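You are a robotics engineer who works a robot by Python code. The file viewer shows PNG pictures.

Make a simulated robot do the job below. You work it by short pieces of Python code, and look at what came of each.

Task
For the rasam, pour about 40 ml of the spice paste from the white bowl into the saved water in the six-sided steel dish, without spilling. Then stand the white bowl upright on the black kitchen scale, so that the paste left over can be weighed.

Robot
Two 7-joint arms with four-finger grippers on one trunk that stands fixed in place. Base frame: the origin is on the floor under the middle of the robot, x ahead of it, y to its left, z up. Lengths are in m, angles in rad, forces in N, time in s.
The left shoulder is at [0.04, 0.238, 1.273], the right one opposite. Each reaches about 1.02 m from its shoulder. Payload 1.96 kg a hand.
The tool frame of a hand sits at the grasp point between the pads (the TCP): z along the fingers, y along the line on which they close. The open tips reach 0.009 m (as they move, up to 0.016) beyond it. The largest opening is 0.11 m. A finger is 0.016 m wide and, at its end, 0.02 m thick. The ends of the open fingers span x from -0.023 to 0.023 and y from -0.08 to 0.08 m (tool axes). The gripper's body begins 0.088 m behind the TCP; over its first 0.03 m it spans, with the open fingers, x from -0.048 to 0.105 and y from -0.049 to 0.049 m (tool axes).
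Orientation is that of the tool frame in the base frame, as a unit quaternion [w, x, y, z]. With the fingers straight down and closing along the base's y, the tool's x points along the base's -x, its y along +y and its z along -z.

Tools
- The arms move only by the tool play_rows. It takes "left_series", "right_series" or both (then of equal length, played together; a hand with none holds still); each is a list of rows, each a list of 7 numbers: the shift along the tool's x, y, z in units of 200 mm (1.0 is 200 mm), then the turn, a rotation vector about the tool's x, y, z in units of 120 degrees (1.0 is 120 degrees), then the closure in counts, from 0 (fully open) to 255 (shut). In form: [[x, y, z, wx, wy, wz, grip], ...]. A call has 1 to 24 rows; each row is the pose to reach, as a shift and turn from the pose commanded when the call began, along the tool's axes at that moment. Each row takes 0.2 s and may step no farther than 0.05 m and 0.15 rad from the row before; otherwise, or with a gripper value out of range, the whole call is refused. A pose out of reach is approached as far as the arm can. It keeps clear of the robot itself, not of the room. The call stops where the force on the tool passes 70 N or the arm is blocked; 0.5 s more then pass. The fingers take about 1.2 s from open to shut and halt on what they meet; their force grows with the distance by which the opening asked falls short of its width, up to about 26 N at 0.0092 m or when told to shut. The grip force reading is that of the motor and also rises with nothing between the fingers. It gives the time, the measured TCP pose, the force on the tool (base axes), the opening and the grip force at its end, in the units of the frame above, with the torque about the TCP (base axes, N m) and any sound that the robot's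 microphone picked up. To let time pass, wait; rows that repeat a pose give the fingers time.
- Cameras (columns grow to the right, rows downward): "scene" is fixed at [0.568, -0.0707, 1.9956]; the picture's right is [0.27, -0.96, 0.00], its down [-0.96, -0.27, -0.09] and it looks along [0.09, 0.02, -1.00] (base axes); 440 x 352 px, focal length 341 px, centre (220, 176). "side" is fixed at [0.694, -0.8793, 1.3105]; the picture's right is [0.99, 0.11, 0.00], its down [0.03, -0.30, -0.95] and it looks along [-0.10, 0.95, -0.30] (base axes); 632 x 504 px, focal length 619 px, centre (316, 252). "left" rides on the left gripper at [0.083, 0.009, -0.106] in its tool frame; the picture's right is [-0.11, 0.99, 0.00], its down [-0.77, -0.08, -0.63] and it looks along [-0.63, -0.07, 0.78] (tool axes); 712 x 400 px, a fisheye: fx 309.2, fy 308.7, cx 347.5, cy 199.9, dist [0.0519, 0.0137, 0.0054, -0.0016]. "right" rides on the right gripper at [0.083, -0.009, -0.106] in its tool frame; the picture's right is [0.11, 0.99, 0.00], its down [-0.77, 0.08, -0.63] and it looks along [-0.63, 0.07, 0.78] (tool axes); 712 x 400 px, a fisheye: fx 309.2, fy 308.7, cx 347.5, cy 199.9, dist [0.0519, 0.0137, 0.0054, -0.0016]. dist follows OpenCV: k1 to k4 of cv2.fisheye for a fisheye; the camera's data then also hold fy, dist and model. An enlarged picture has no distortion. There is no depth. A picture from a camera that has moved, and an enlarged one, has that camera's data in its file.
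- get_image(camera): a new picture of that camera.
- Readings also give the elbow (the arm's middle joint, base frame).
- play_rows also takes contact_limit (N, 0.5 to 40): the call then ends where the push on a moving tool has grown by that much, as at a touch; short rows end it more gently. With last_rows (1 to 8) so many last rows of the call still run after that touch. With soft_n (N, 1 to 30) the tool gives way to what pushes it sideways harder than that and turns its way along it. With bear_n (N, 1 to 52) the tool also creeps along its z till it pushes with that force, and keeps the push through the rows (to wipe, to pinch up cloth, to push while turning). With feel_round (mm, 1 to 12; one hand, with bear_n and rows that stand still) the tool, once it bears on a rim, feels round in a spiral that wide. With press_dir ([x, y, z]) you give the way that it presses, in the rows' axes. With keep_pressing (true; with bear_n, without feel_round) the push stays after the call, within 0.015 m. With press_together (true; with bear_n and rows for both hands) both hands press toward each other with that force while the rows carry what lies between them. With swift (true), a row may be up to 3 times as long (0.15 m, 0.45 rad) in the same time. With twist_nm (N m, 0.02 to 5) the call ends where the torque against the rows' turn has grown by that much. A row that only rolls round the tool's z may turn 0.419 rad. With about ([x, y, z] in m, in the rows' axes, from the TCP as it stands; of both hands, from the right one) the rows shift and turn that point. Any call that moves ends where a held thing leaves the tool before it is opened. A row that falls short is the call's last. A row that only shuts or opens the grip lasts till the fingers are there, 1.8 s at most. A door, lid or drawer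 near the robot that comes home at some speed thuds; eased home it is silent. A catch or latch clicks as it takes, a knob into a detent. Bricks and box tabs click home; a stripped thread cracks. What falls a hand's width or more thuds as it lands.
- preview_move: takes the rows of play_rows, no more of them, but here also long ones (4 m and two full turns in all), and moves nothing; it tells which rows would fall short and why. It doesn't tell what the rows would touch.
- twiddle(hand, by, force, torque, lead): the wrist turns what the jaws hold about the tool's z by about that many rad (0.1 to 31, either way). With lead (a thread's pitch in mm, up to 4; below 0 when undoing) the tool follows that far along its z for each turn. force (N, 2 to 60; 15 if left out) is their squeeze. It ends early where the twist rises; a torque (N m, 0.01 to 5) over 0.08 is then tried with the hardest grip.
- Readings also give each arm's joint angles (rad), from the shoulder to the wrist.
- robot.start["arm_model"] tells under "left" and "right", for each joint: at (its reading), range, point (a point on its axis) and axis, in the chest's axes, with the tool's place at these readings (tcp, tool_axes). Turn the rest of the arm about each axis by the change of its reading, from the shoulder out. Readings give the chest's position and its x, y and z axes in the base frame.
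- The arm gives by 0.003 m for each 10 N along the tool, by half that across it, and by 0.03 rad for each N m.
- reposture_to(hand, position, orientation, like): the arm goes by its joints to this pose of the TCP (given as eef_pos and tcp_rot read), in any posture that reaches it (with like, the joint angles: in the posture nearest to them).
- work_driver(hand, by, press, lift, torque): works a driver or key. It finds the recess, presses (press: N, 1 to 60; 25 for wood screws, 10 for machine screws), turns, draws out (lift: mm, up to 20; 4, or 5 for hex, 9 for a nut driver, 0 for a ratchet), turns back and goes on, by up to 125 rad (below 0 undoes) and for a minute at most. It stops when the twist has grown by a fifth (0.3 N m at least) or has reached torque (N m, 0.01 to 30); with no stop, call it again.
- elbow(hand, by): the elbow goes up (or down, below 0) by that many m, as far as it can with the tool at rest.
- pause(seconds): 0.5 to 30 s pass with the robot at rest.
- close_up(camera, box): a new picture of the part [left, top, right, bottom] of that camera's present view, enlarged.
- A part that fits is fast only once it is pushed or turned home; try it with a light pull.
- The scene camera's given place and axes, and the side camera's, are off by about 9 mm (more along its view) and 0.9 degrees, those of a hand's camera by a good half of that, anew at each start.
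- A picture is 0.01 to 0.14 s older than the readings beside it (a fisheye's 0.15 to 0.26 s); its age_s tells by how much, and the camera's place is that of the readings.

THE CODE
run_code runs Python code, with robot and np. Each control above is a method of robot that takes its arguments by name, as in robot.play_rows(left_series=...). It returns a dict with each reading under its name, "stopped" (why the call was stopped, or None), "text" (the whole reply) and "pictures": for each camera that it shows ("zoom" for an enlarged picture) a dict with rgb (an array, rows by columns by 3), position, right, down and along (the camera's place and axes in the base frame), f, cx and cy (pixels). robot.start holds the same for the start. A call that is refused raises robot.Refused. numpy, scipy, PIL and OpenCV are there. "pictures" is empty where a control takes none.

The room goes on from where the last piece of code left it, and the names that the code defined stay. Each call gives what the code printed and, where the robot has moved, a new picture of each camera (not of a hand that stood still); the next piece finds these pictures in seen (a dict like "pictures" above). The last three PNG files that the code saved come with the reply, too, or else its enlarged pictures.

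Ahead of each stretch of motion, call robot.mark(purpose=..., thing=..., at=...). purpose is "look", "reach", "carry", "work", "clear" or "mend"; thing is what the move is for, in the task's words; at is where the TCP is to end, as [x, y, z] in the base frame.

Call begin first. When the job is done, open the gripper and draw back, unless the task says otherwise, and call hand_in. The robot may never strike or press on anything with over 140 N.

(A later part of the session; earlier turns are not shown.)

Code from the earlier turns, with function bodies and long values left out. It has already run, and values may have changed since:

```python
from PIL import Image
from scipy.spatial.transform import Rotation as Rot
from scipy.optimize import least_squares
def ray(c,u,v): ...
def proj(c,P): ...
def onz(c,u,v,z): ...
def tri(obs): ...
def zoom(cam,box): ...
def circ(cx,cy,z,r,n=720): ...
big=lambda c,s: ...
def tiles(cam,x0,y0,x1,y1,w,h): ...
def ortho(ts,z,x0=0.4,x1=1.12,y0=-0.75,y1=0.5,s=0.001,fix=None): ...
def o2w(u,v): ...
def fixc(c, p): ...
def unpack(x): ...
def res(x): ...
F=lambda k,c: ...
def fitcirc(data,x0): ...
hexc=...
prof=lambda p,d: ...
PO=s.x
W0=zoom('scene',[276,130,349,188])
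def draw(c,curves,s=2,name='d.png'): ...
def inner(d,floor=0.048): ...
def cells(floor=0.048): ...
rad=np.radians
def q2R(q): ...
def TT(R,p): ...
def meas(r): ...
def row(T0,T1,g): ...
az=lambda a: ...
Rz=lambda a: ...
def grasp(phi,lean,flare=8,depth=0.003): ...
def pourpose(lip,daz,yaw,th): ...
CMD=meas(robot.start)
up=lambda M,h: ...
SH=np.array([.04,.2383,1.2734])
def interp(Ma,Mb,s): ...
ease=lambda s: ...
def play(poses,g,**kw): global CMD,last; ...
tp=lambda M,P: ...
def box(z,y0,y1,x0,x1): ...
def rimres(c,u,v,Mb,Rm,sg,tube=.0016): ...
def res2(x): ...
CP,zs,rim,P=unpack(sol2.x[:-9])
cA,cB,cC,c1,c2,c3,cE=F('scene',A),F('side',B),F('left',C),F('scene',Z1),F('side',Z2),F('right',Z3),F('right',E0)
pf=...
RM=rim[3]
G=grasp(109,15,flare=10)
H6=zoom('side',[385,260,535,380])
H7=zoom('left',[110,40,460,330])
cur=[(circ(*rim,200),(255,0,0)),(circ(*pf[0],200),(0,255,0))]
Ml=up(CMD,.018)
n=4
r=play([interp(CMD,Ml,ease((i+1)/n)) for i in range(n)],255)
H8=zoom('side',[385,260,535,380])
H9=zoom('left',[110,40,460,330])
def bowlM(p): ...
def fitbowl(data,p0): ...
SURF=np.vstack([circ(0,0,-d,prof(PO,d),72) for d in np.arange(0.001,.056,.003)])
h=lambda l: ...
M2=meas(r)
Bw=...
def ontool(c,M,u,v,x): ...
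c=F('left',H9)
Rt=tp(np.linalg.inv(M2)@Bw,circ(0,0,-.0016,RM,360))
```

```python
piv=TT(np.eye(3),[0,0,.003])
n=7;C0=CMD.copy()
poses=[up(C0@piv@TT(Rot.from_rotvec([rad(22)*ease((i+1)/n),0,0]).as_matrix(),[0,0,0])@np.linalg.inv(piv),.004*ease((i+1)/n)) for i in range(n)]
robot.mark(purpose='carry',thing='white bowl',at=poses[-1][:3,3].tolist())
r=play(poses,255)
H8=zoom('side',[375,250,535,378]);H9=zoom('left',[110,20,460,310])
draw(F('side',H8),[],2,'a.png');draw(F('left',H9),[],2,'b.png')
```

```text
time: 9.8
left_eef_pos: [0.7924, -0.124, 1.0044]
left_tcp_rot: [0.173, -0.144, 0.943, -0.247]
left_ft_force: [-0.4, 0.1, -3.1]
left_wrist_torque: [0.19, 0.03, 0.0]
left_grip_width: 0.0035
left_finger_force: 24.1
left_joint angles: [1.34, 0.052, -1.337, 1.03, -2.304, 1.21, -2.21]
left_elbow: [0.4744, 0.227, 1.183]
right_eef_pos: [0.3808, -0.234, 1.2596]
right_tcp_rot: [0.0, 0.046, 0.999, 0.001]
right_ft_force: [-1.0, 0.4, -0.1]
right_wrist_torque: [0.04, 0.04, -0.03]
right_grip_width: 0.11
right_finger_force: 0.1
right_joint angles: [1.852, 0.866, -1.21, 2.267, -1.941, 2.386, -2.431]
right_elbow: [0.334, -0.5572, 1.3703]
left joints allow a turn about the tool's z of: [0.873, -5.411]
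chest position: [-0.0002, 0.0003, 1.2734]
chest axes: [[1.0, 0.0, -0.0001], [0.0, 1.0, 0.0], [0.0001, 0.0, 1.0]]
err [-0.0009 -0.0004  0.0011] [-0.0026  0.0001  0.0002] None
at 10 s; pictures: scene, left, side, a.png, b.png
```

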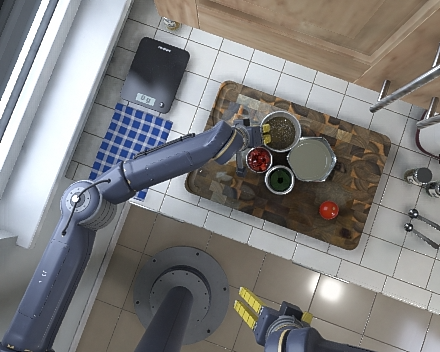

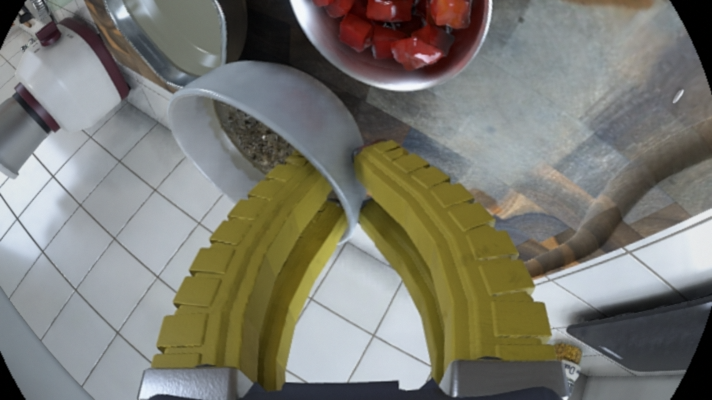

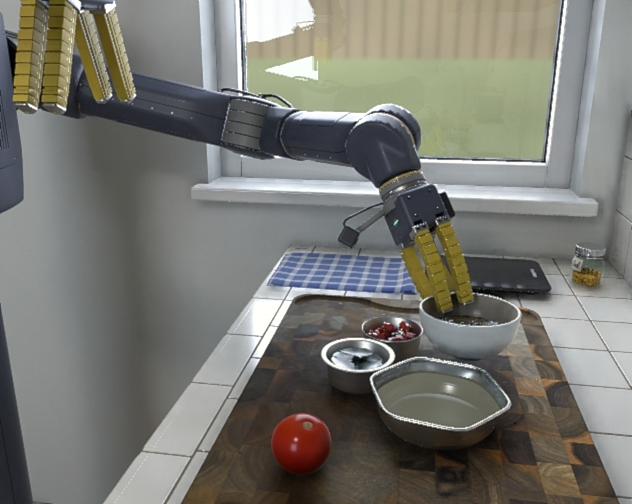

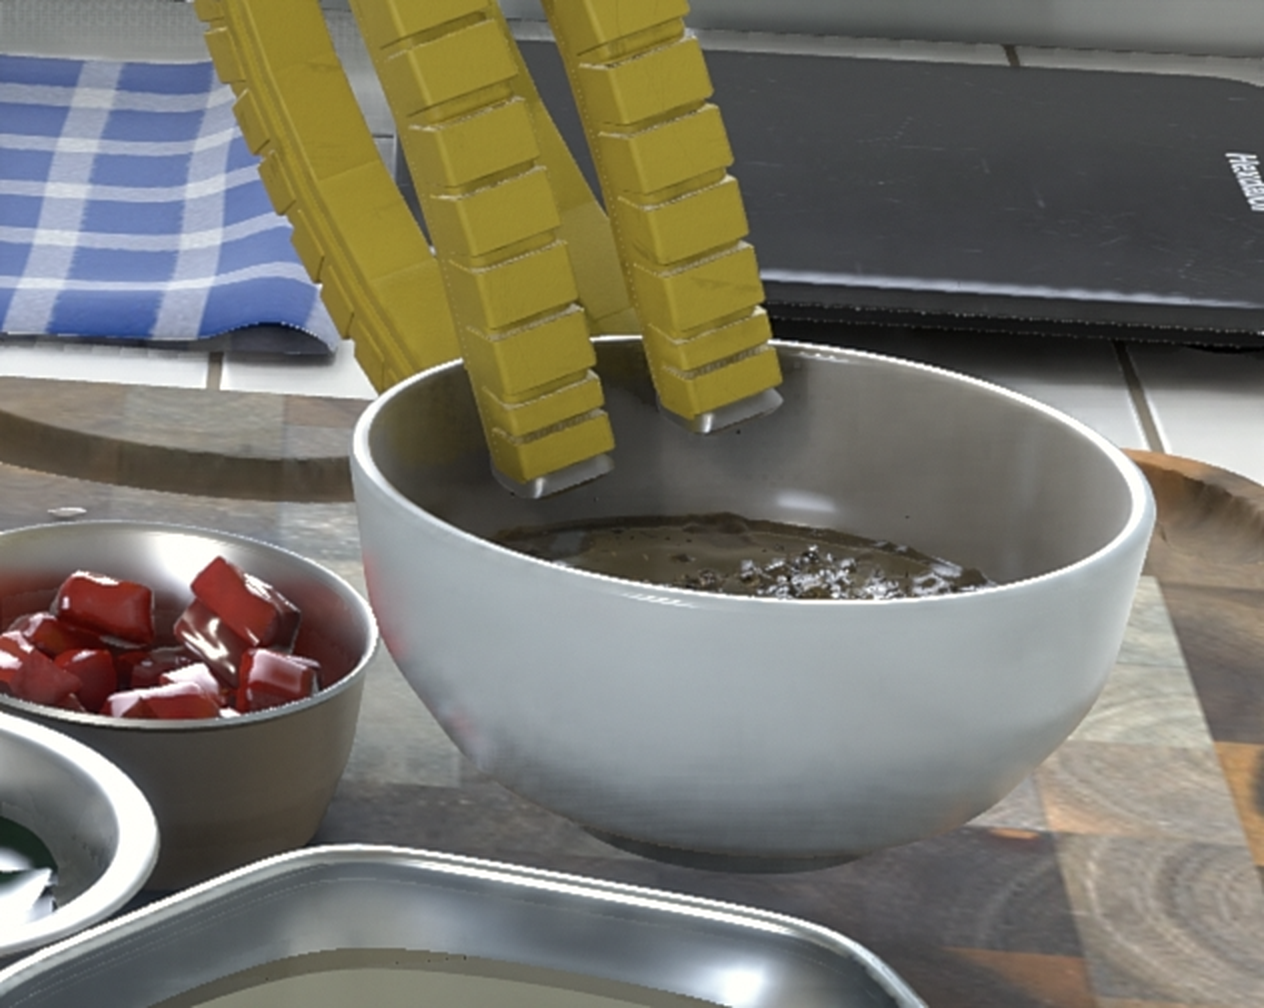

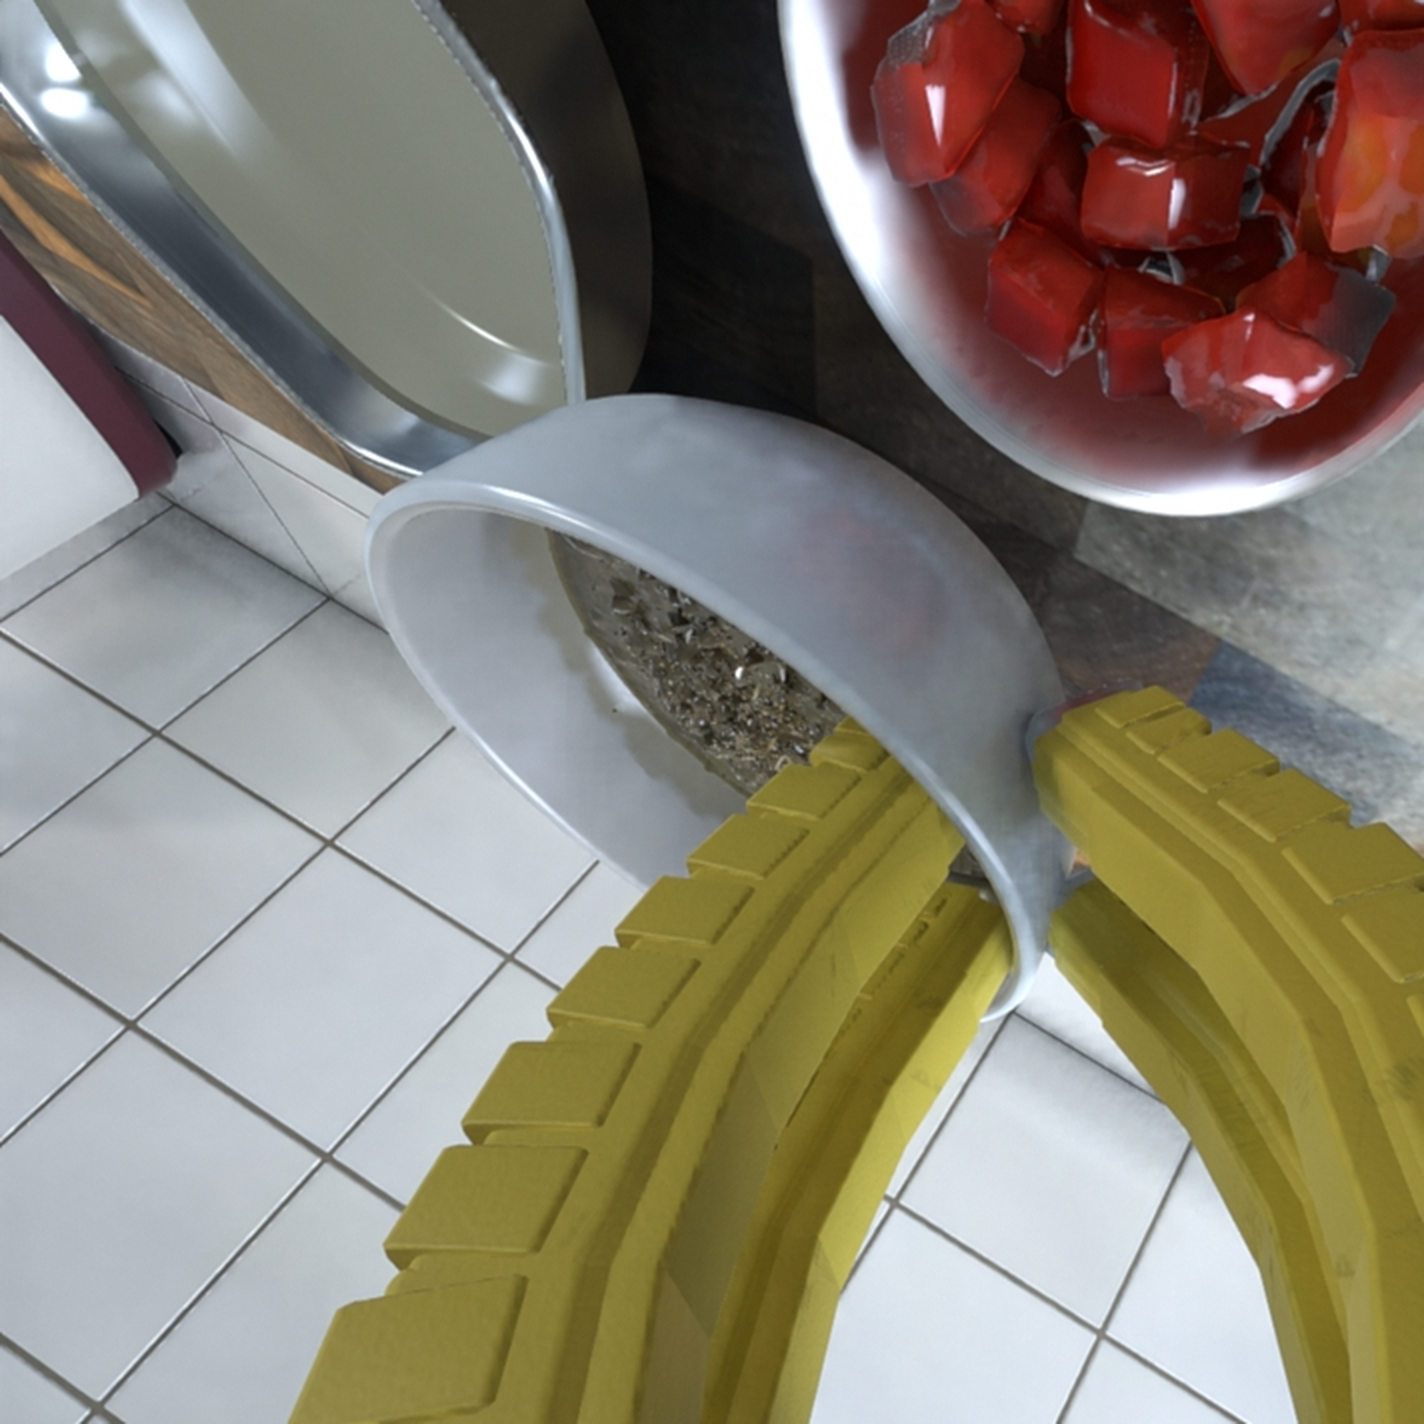

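```python
M3=meas(r)
H10=zoom('scene',[243,102,316,160])
dS=[(F('side',H8),h([(352,450),(1155,515),(620,336),(900,359),(1050,409),(410,378)]),1),(F('side',H8),h([(820,597),(600,573),(430,510),(1080,561),(369,450),(1133,505)]),-1)]
dL=[(F('left',H9),h([(365,555),(390,637),(456,728),(530,808),(620,876),(1010,1012)]),1),(F('left',H9),h([(450,506),(600,546),(800,674),(940,800)]),-1)]
Bw=fitbowl(dS,[.815,-.18,1.01,0,0]);Bl=fitbowl(dL,[.815,-.18,1.01,0,0]);Bw=fitbowl(dS+dL,[.815,-.18,1.01,0,0])
cur=[(tp(Bw,circ(0,0,-.0016,RM,100)),(255,0,0))]
draw(F('scene',H10),cur,3,'a.png')
draw(F('side',H8),[(tp(Bw,circ(0,0,-d,prof(PO,d),200)),(255,0,0)) for d in (.02,.03,.04,.045,.05)]+[(tp(Bw,circ(0,0,-.056,.026,200)),(0,255,0))],2,'b.png')
DW0=zoom('side',[365,345,470,429]);big(DW0,2).save('c.png')
```

```text
centre [ 0.8103 -0.1748  1.0162] tilt 3.0 toward az 97.0 res 0.41
centre [ 0.8123 -0.1742  1.0171] tilt 3.0 toward az 98.0 res 0.52
centre [ 0.8108 -0.1748  1.0168] tilt 3.0 toward az 93.0 res 1.31
at 10 s; pictures: a.png, b.png, c.png
```

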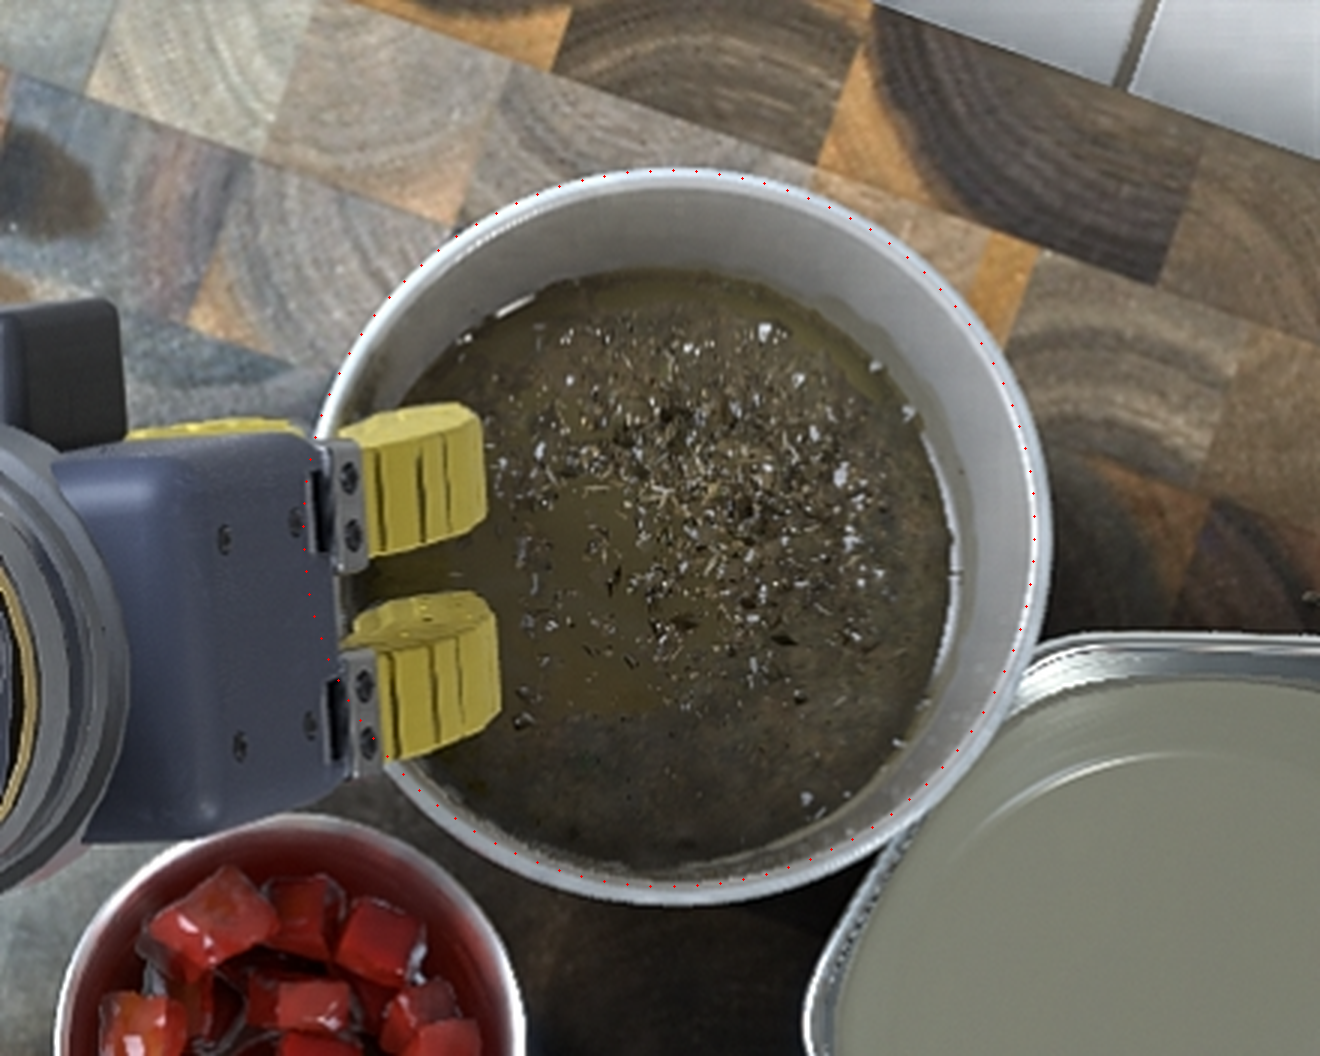

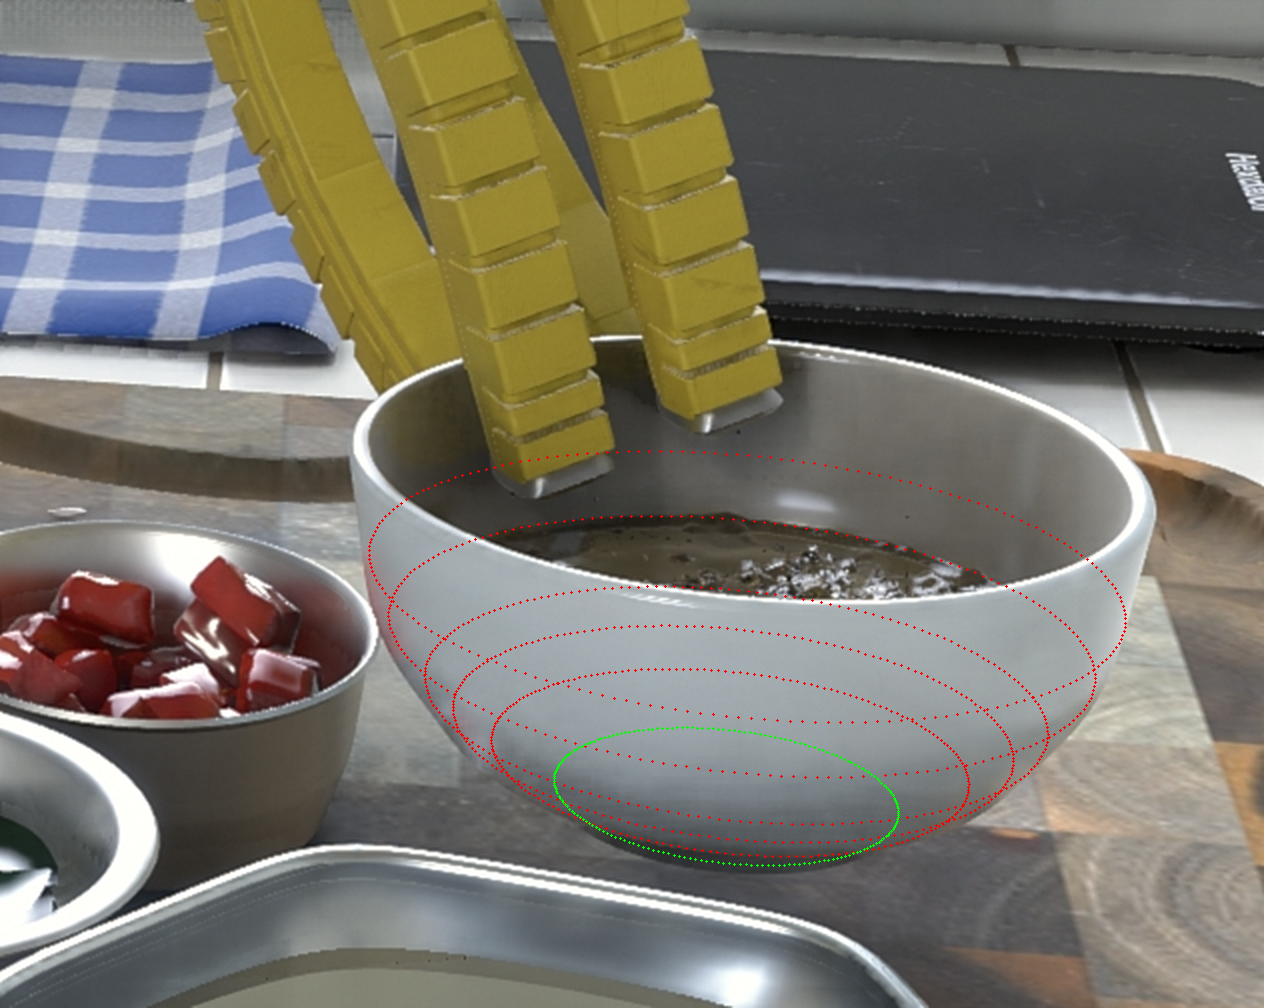

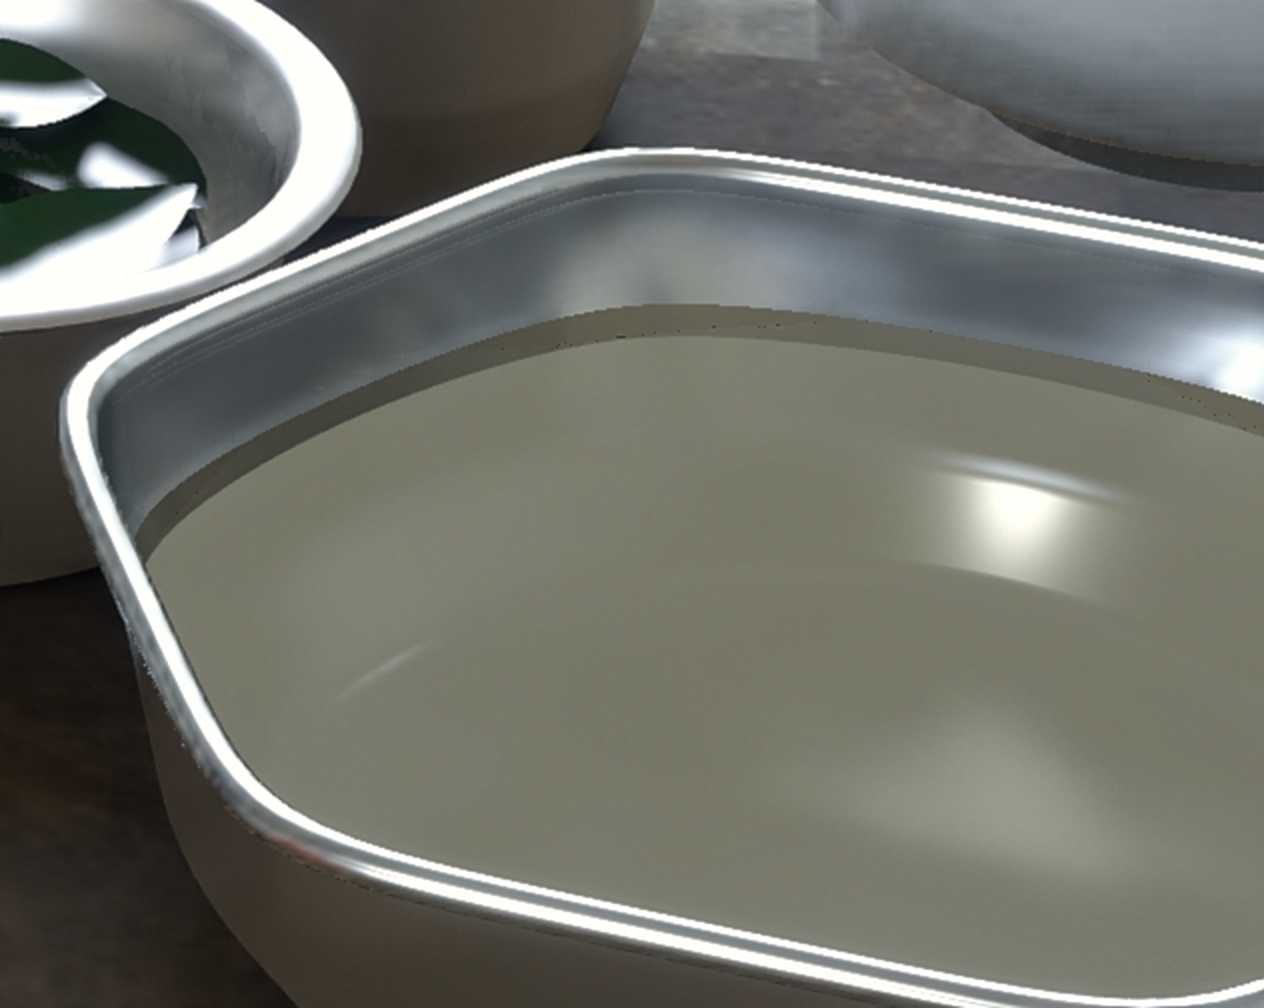

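```python
HX=np.array([tri([(c1,*a),(c2,*b),(c3,*c)])[0] for a,b,c in hexc]);DC=HX.mean(0);print(DC)
Bw[1,3]-=.001
Gh=np.linalg.inv(Bw)@CMD
DAZ=234
def ppose(th,clear=.012,off=0.0):
    M=pourpose([*(DC+az(DAZ)*off)[:2],0],DAZ,0,th)
    return up(M,DC[2]+clear-tp(M,SURF)[:,2].min())
for th in (0,15,25,35,45,55,65):
    M=ppose(th);S=tp(M,SURF);lo=S[S[:,2].argmin()];Tt=M@Gh
    print(th,'lip',tp(M,az(DAZ)*.058).round(3),'low off',np.hypot(*(lo-DC)[:2]).round(3),'reach',np.linalg.norm(Tt[:3,3]-.228*Tt[:3,2]-SH).round(3),'cam',tp(Tt,[.105,0,-.088]).round(3))
def carry(s):
    th=26*ease(np.clip((s-.35)/.65,0,1));Mt=ppose(th)
    a=ease(np.clip((s-.15)/.65,0,1));b=ease(np.clip(s/.4,0,1))
    M=interp(Bw,Mt,b);M[:2,3]=Bw[:2,3]*(1-a)+Mt[:2,3]*a;return M
n=16
bp=[carry((i+1)/n) for i in range(n)]
DR=np.vstack([HX[i]*(1-s)+HX[(i+1)%6]*s for i in range(6) for s in np.linspace(0,1,20)])
print([round(float(np.linalg.norm(tp(M,SURF)[:,None]-DR[None],axis=2).min()),3) for M in bp])
print(robot.preview_move(left_series=[row(CMD,M@Gh,255) for M in bp+[ppose(t) for t in (35,45,55,65)]])['text'])
```

```text
[ 0.76617723 -0.29471985  0.9716762 ]
0 lip [[ 0.766 -0.295  1.039]] low off 0.078 reach 0.739 cam [[ 0.651 -0.198  1.075]]
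15 lip [[ 0.766 -0.295  1.029]] low off 0.043 reach 0.733 cam [[ 0.646 -0.206  1.067]]
25 lip [[ 0.766 -0.295  1.021]] low off 0.051 reach 0.732 cam [[ 0.642 -0.211  1.058]]
35 lip [[ 0.766 -0.295  1.012]] low off 0.045 reach 0.733 cam [[ 0.638 -0.216  1.048]]
45 lip [[ 0.766 -0.295  1.004]] low off 0.04 reach 0.736 cam [[ 0.634 -0.221  1.037]]
55 lip [[ 0.766 -0.295  0.997]] low off 0.036 reach 0.741 cam [[ 0.631 -0.226  1.027]]
65 lip [[ 0.766 -0.295  0.992]] low off 0.031 reach 0.749 cam [[ 0.628 -0.23   1.017]]
[0.016, 0.018, 0.02, 0.021, 0.02, 0.016, 0.012, 0.011, 0.011, 0.012, 0.013, 0.014, 0.015, 0.015, 0.014, 0.014]
left hand would fall short: row 20 (row 20: joint 2, 5 at its end (1 is at the shoulder); short by 0.011 m and 0.14 rad; no clear posture reaches the last pose from here; it does with the tool turned by [-0.122, 0.052, -0.227] rad about the base axes)
at 10 s; pictures: scene, side
```

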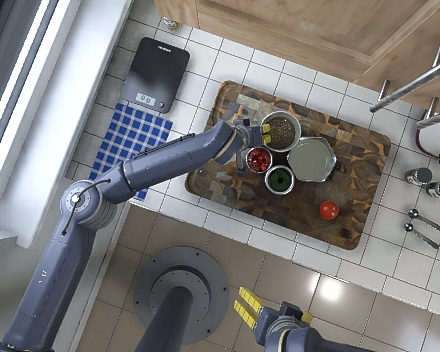

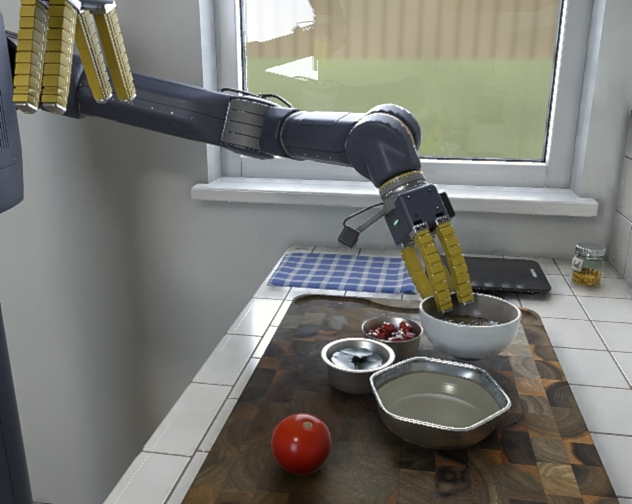

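```python
DAZ=228;YAW=-6
def ppose(th,clear=.013,off=0.005):
    M=pourpose([*(DC+az(DAZ)*off)[:2],0],DAZ,YAW,th)
    return up(M,DC[2]+clear-tp(M,SURF)[:,2].min())
bp=[carry((i+1)/n) for i in range(n)]
cl=min(float(np.linalg.norm(tp(M,SURF)[:,None]-DR[None],axis=2).min()) for M in bp);print(cl)
pv=robot.preview_move(left_series=[row(CMD,M@Gh,255) for M in bp+[ppose(t) for t in (35,45,55)]])['text'];print(pv)
def look(tag=''):
    global Sd,Sw,Sl
    Sw=zoom('side',[365,345,470,429]);Sd=zoom('side',[345,255,545,415]);Sl=zoom('left',[60,10,400,270])
    big(Sd,2).save('a.png');Image.fromarray(np.hstack([DW0['rgb'],Sw['rgb']])).save('b.png');big(Sl,1).save('c.png')
if 'every row' in pv and cl>.009:
    robot.mark(purpose='carry',thing='white bowl',at=(bp[-1]@Gh)[:3,3].tolist())
    r=play([M@Gh for M in bp],255)
    look()
    draw(F('side',Sd),[(tp(bp[-1],circ(0,0,-.0016,RM,150)),(255,0,0))],2,'a.png')
```

```text
0.011866908274361475
every row is in reach
time: 13.8
left_eef_pos: [0.7841, -0.2063, 1.0511]
left_tcp_rot: [0.315, -0.024, 0.945, -0.082]
left_ft_force: [0.2, 0.4, -3.2]
left_wrist_torque: [0.17, 0.02, 0.01]
left_grip_width: 0.0034
left_finger_force: 23.6
left_joint angles: [1.532, -0.195, -1.635, 0.92, -2.494, 1.311, -2.19]
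left_elbow: [0.4683, 0.1172, 1.2594]
right_eef_pos: [0.3808, -0.2339, 1.2596]
right_tcp_rot: [0.0, 0.046, 0.999, 0.001]
right_ft_force: [0.3, -0.3, -0.1]
right_wrist_torque: [0.01, -0.01, 0.01]
right_grip_width: 0.11
right_finger_force: 0.1
right_joint angles: [1.852, 0.866, -1.21, 2.267, -1.941, 2.386, -2.431]
right_elbow: [0.334, -0.5572, 1.3703]
left joints allow a turn about the tool's z of: [1.047, -5.411]
chest position: [-0.0001, 0.0003, 1.2734]
chest axes: [[1.0, 0.0, -0.0001], [0.0, 1.0, 0.0], [0.0001, 0.0, 1.0]]
err [ 0.0005 -0.0017  0.0007] [0.0035 0.0061 0.001 ] None
at 14 s; pictures: scene, left, side, b.png, c.png, a.png
```

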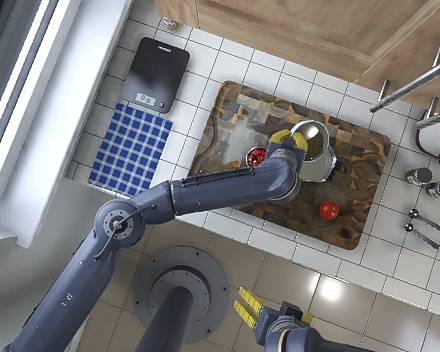

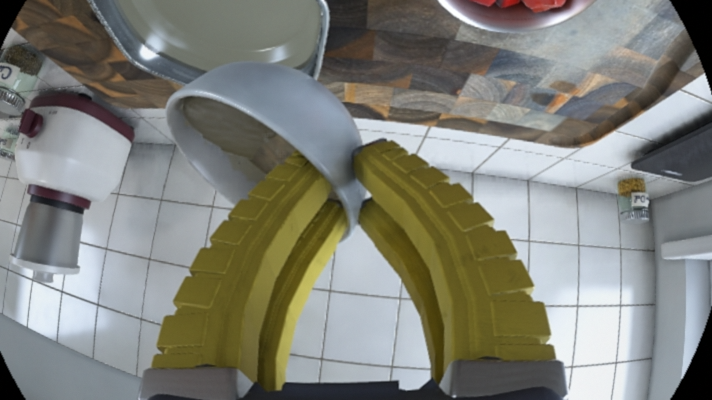

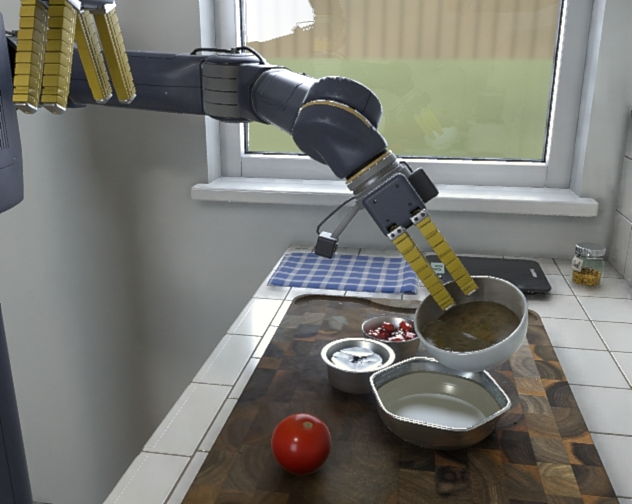

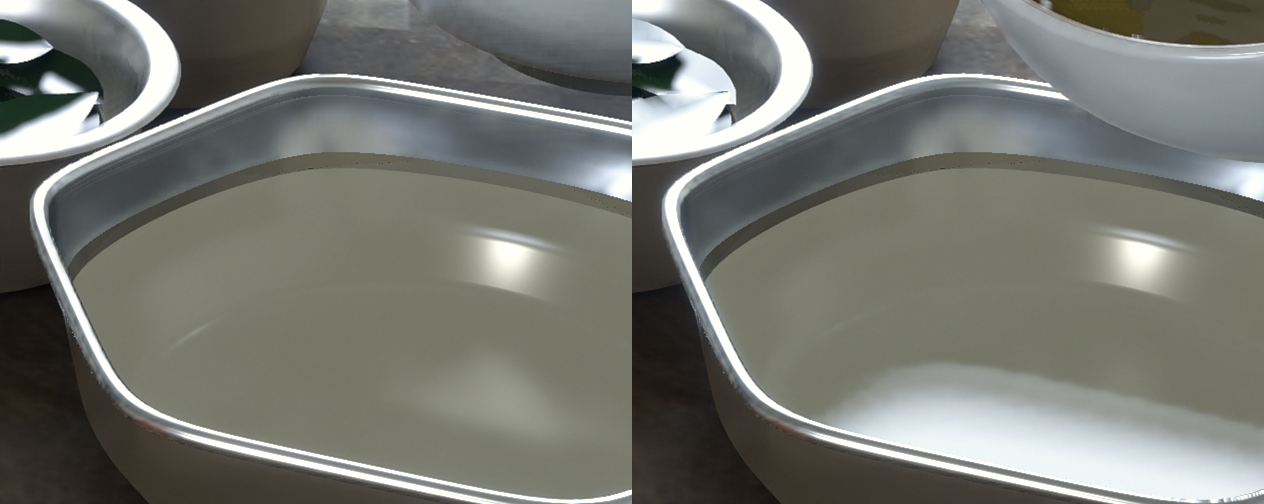

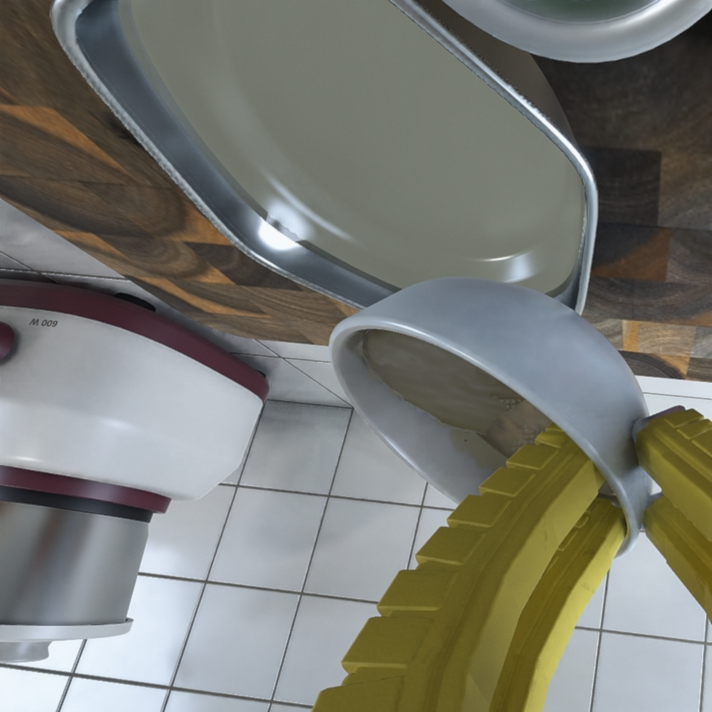

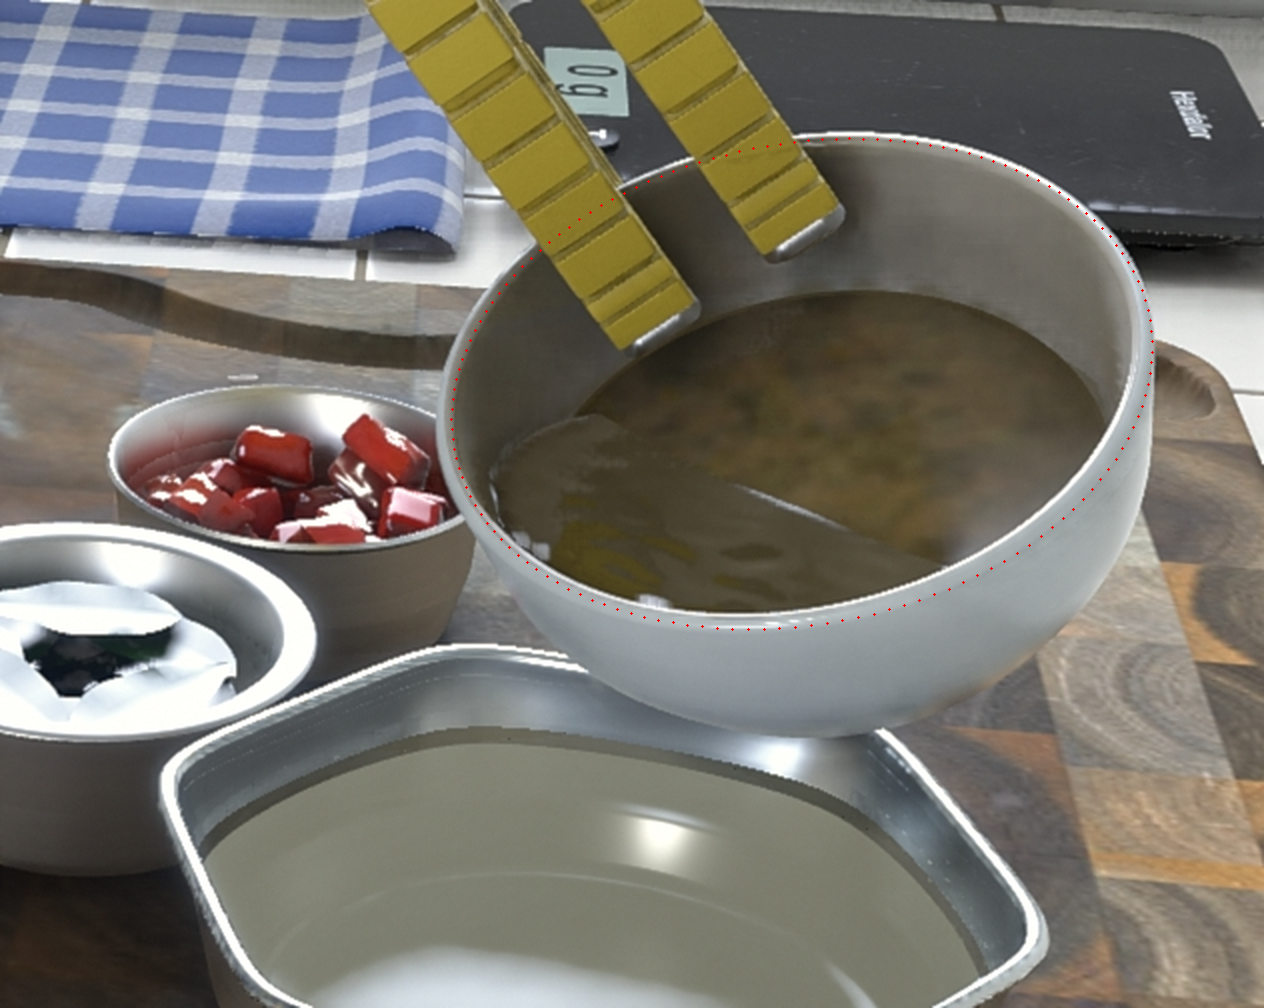

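```python
cW=F('side',DW0);cW0=F('scene',W0)
for z in (.957,.960):
    print(z,[round(float(np.hypot(*(onz(cW0,u/3,v/3,z)-DC)[:2])),4) for u,v in [(1025,540),(243,515),(620,173),(640,910),(830,215),(430,872),(950,380),(960,740),(825,890)]],[round(float(np.hypot(*(onz(cW,u,v,z)-DC)[:2])),4) for u,v in [(335,152),(170,196),(560,184)]])
from scipy.ndimage import gaussian_filter,map_coordinates
us=np.arange(130,470,2.)
guess=np.interp(us,[130,170,250,300,335,400,470],[214,196,166,155,152,156,166])
def strip(c,base,offs):
    g=gaussian_filter(c['rgb'][...,2].astype(float),.7)
    return np.array([map_coordinates(g,[base+o,us],order=1) for o in offs])
offs=np.arange(-6,6,.25);gr=np.gradient(strip(DW0,guess,offs),axis=0)
base=np.polyval(np.polyfit(us-300,guess+offs[gr.argmin(0)],6),us-300)
def level(c):
    offs=np.arange(-35,5,.25);gr=np.gradient(strip(c,base,offs),axis=0)
    px=[-offs[gr[:,s].mean(1).argmin()] for s in np.array_split(np.arange(len(us)),5)]
    return px,round(float(np.median(px))/5.2*12.7,1)
print(level(DW0),level(Sw))
TH=26
def tilt(to,n):
    global TH
    ps=[ppose(TH+(to-TH)*ease((i+1)/n))@Gh for i in range(n)]
    robot.mark(purpose='work',thing='spice paste into the six-sided steel dish',at=ps[-1][:3,3].tolist())
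    global CMD,last
    last=robot.play_rows(left_series=[row(CMD,M,255) for M in ps]);CMD=ps[-1];TH=to
    print(last['time'],last['stopped'],last['left_ft_force'],last['left_wrist_torque'],last['left_grip_width'])
    return last
r=tilt(34,8)
look();print(level(Sw))
```

```text
0.957 [0.0665, 0.0648, 0.062, 0.0625, 0.065, 0.0657, 0.0607, 0.0645, 0.0671] [0.0698, 0.0659, 0.067]
0.96 [0.0655, 0.0654, 0.0615, 0.0626, 0.0641, 0.0662, 0.0597, 0.0638, 0.0668] [0.0644, 0.0622, 0.0616]
([np.float64(-0.0), np.float64(-0.25), np.float64(-0.0), np.float64(-0.25), np.float64(-0.0)], 0.0) ([np.float64(-0.0), np.float64(-0.25), np.float64(-0.0), np.float64(-0.25), np.float64(-0.0)], 0.0)
16.0 None [0.0, 0.9, -3.2] [0.16, 0.04, 0.02] 0.0034
([np.float64(18.25), np.float64(-0.0), np.float64(2.25), np.float64(5.0), np.float64(-4.75)], 5.5)
at 16 s; pictures: scene, left, side, a.png, b.png, c.png
```

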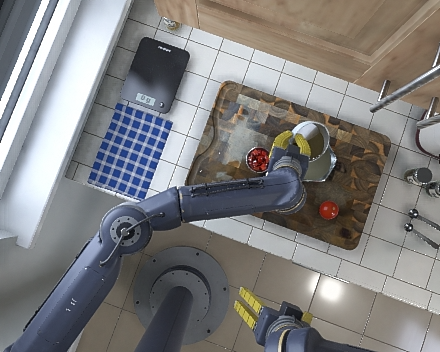

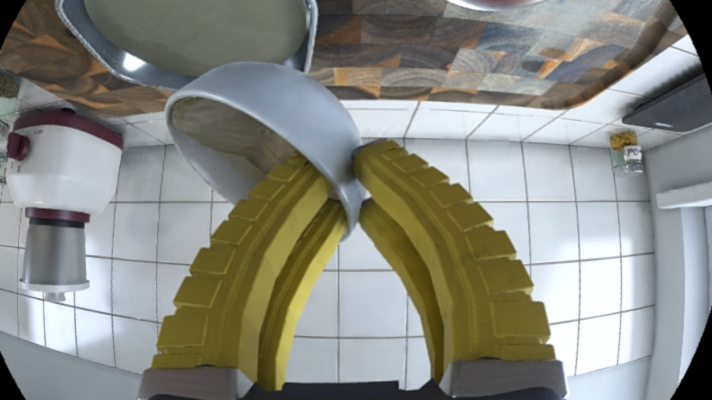

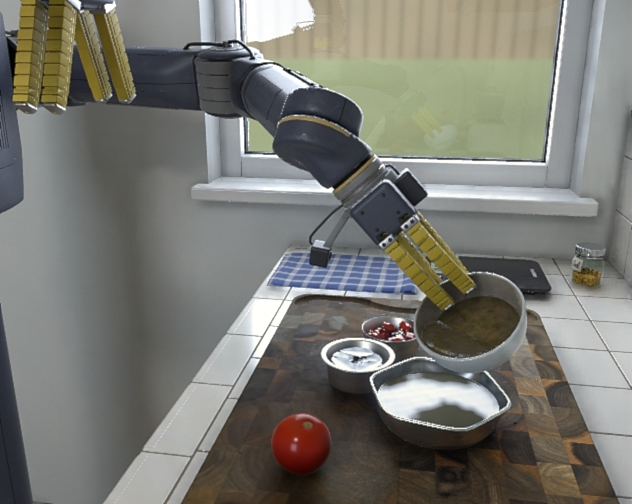

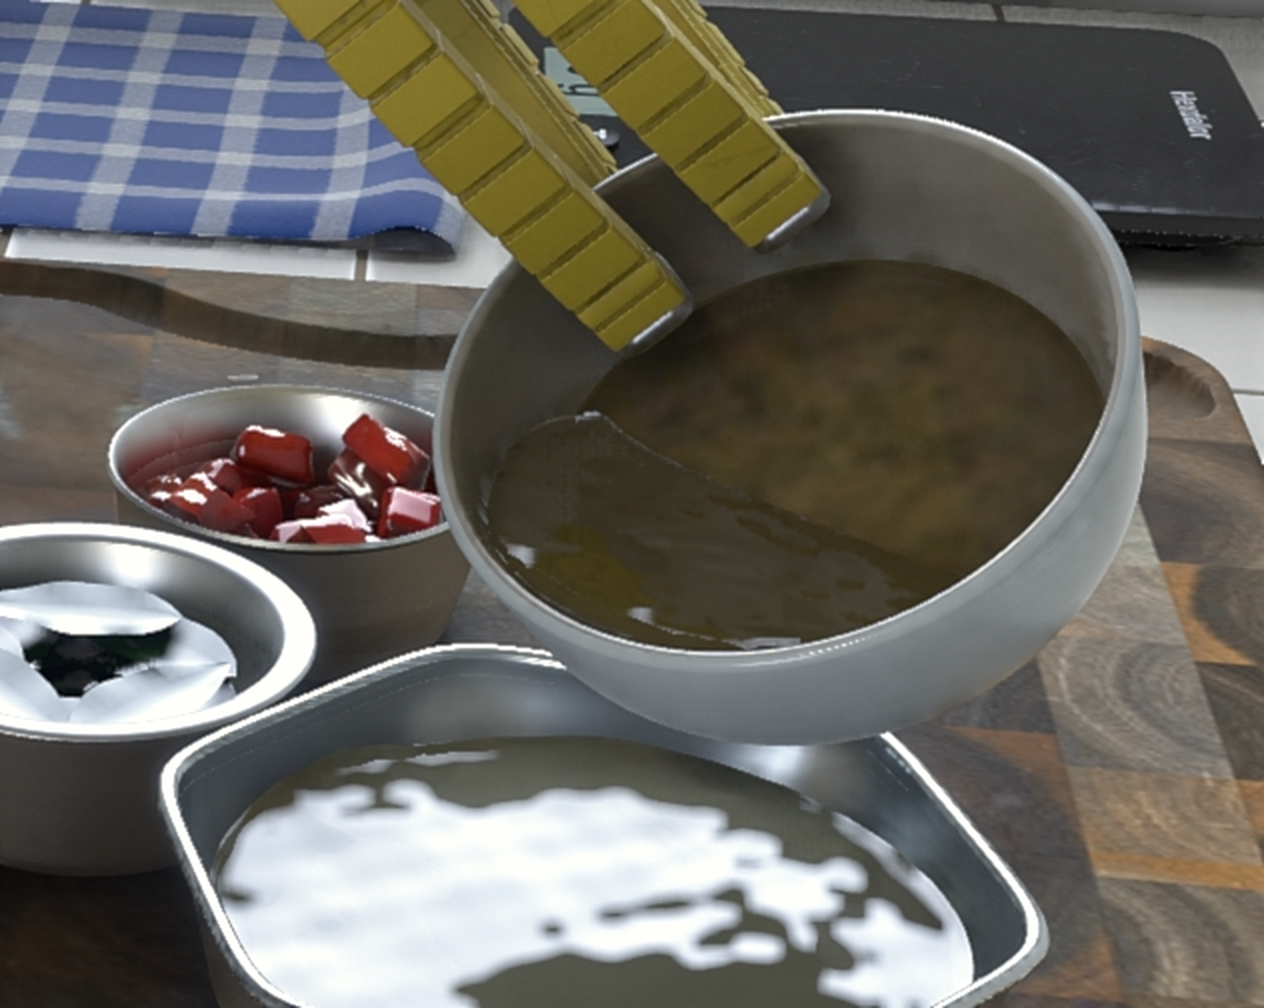

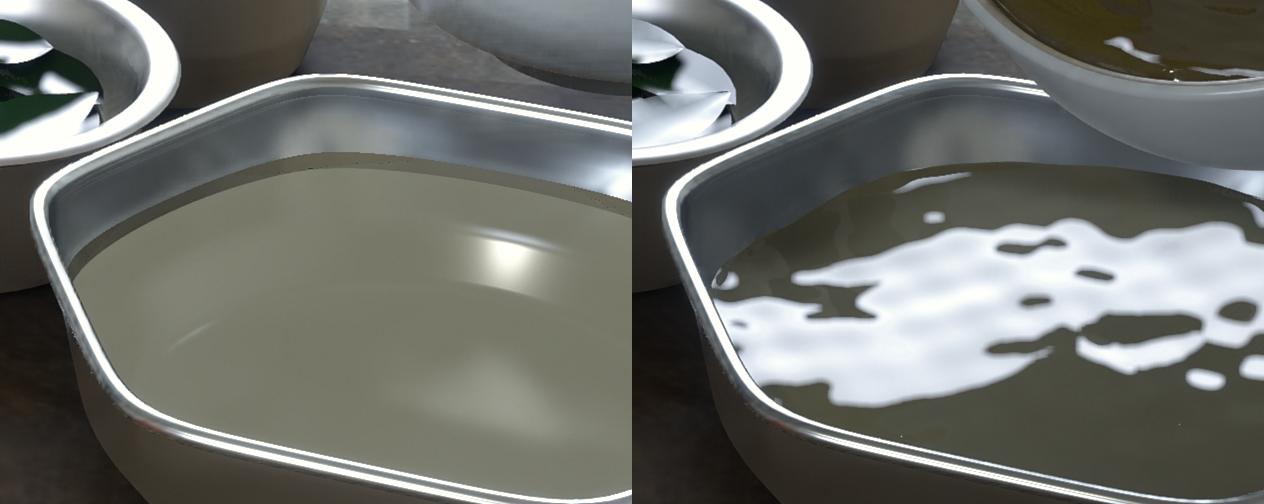

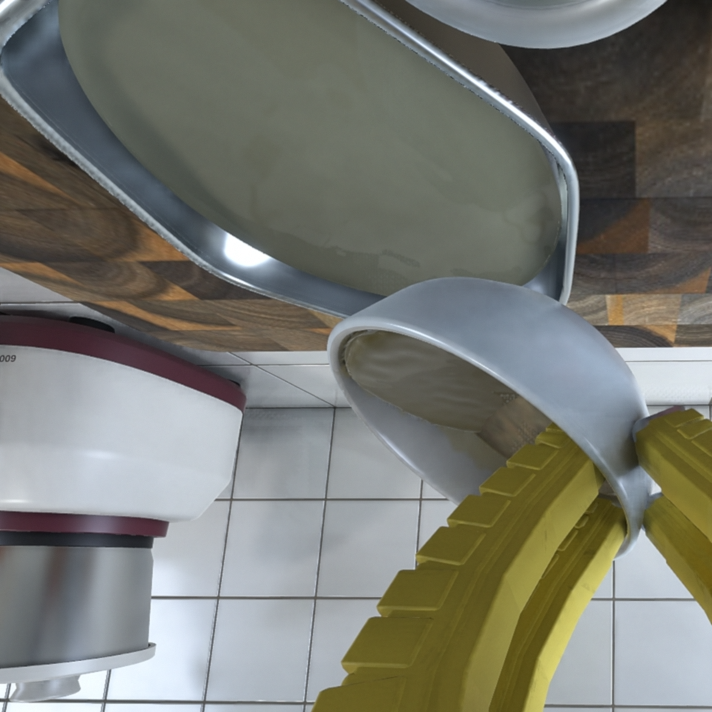

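```python
Sw1,Sd1,Sl1=Sw,Sd,Sl
ims=[];seq=[]
for i in range(4):
    z=robot.close_up(camera='side',box=[365,315,520,439]);seq.append(z['pictures']['zoom']);print(z['text'],z.get('time'))
Image.fromarray(np.vstack([np.hstack([seq[0]['rgb'],seq[1]['rgb']]),np.hstack([seq[2]['rgb'],seq[3]['rgb']])])).save('a.png')
Sc=zoom('scene',[275,115,360,190]);big(Sc,3).save('b.png')
print(robot.get_image(camera='left')['text'])
```

```text
4.06 times; it has an f, cx and cy of its own None
4.06 times; it has an f, cx and cy of its own None
4.06 times; it has an f, cx and cy of its own None
4.06 times; it has an f, cx and cy of its own None
taken
at 18 s; pictures: a.png, b.png
```

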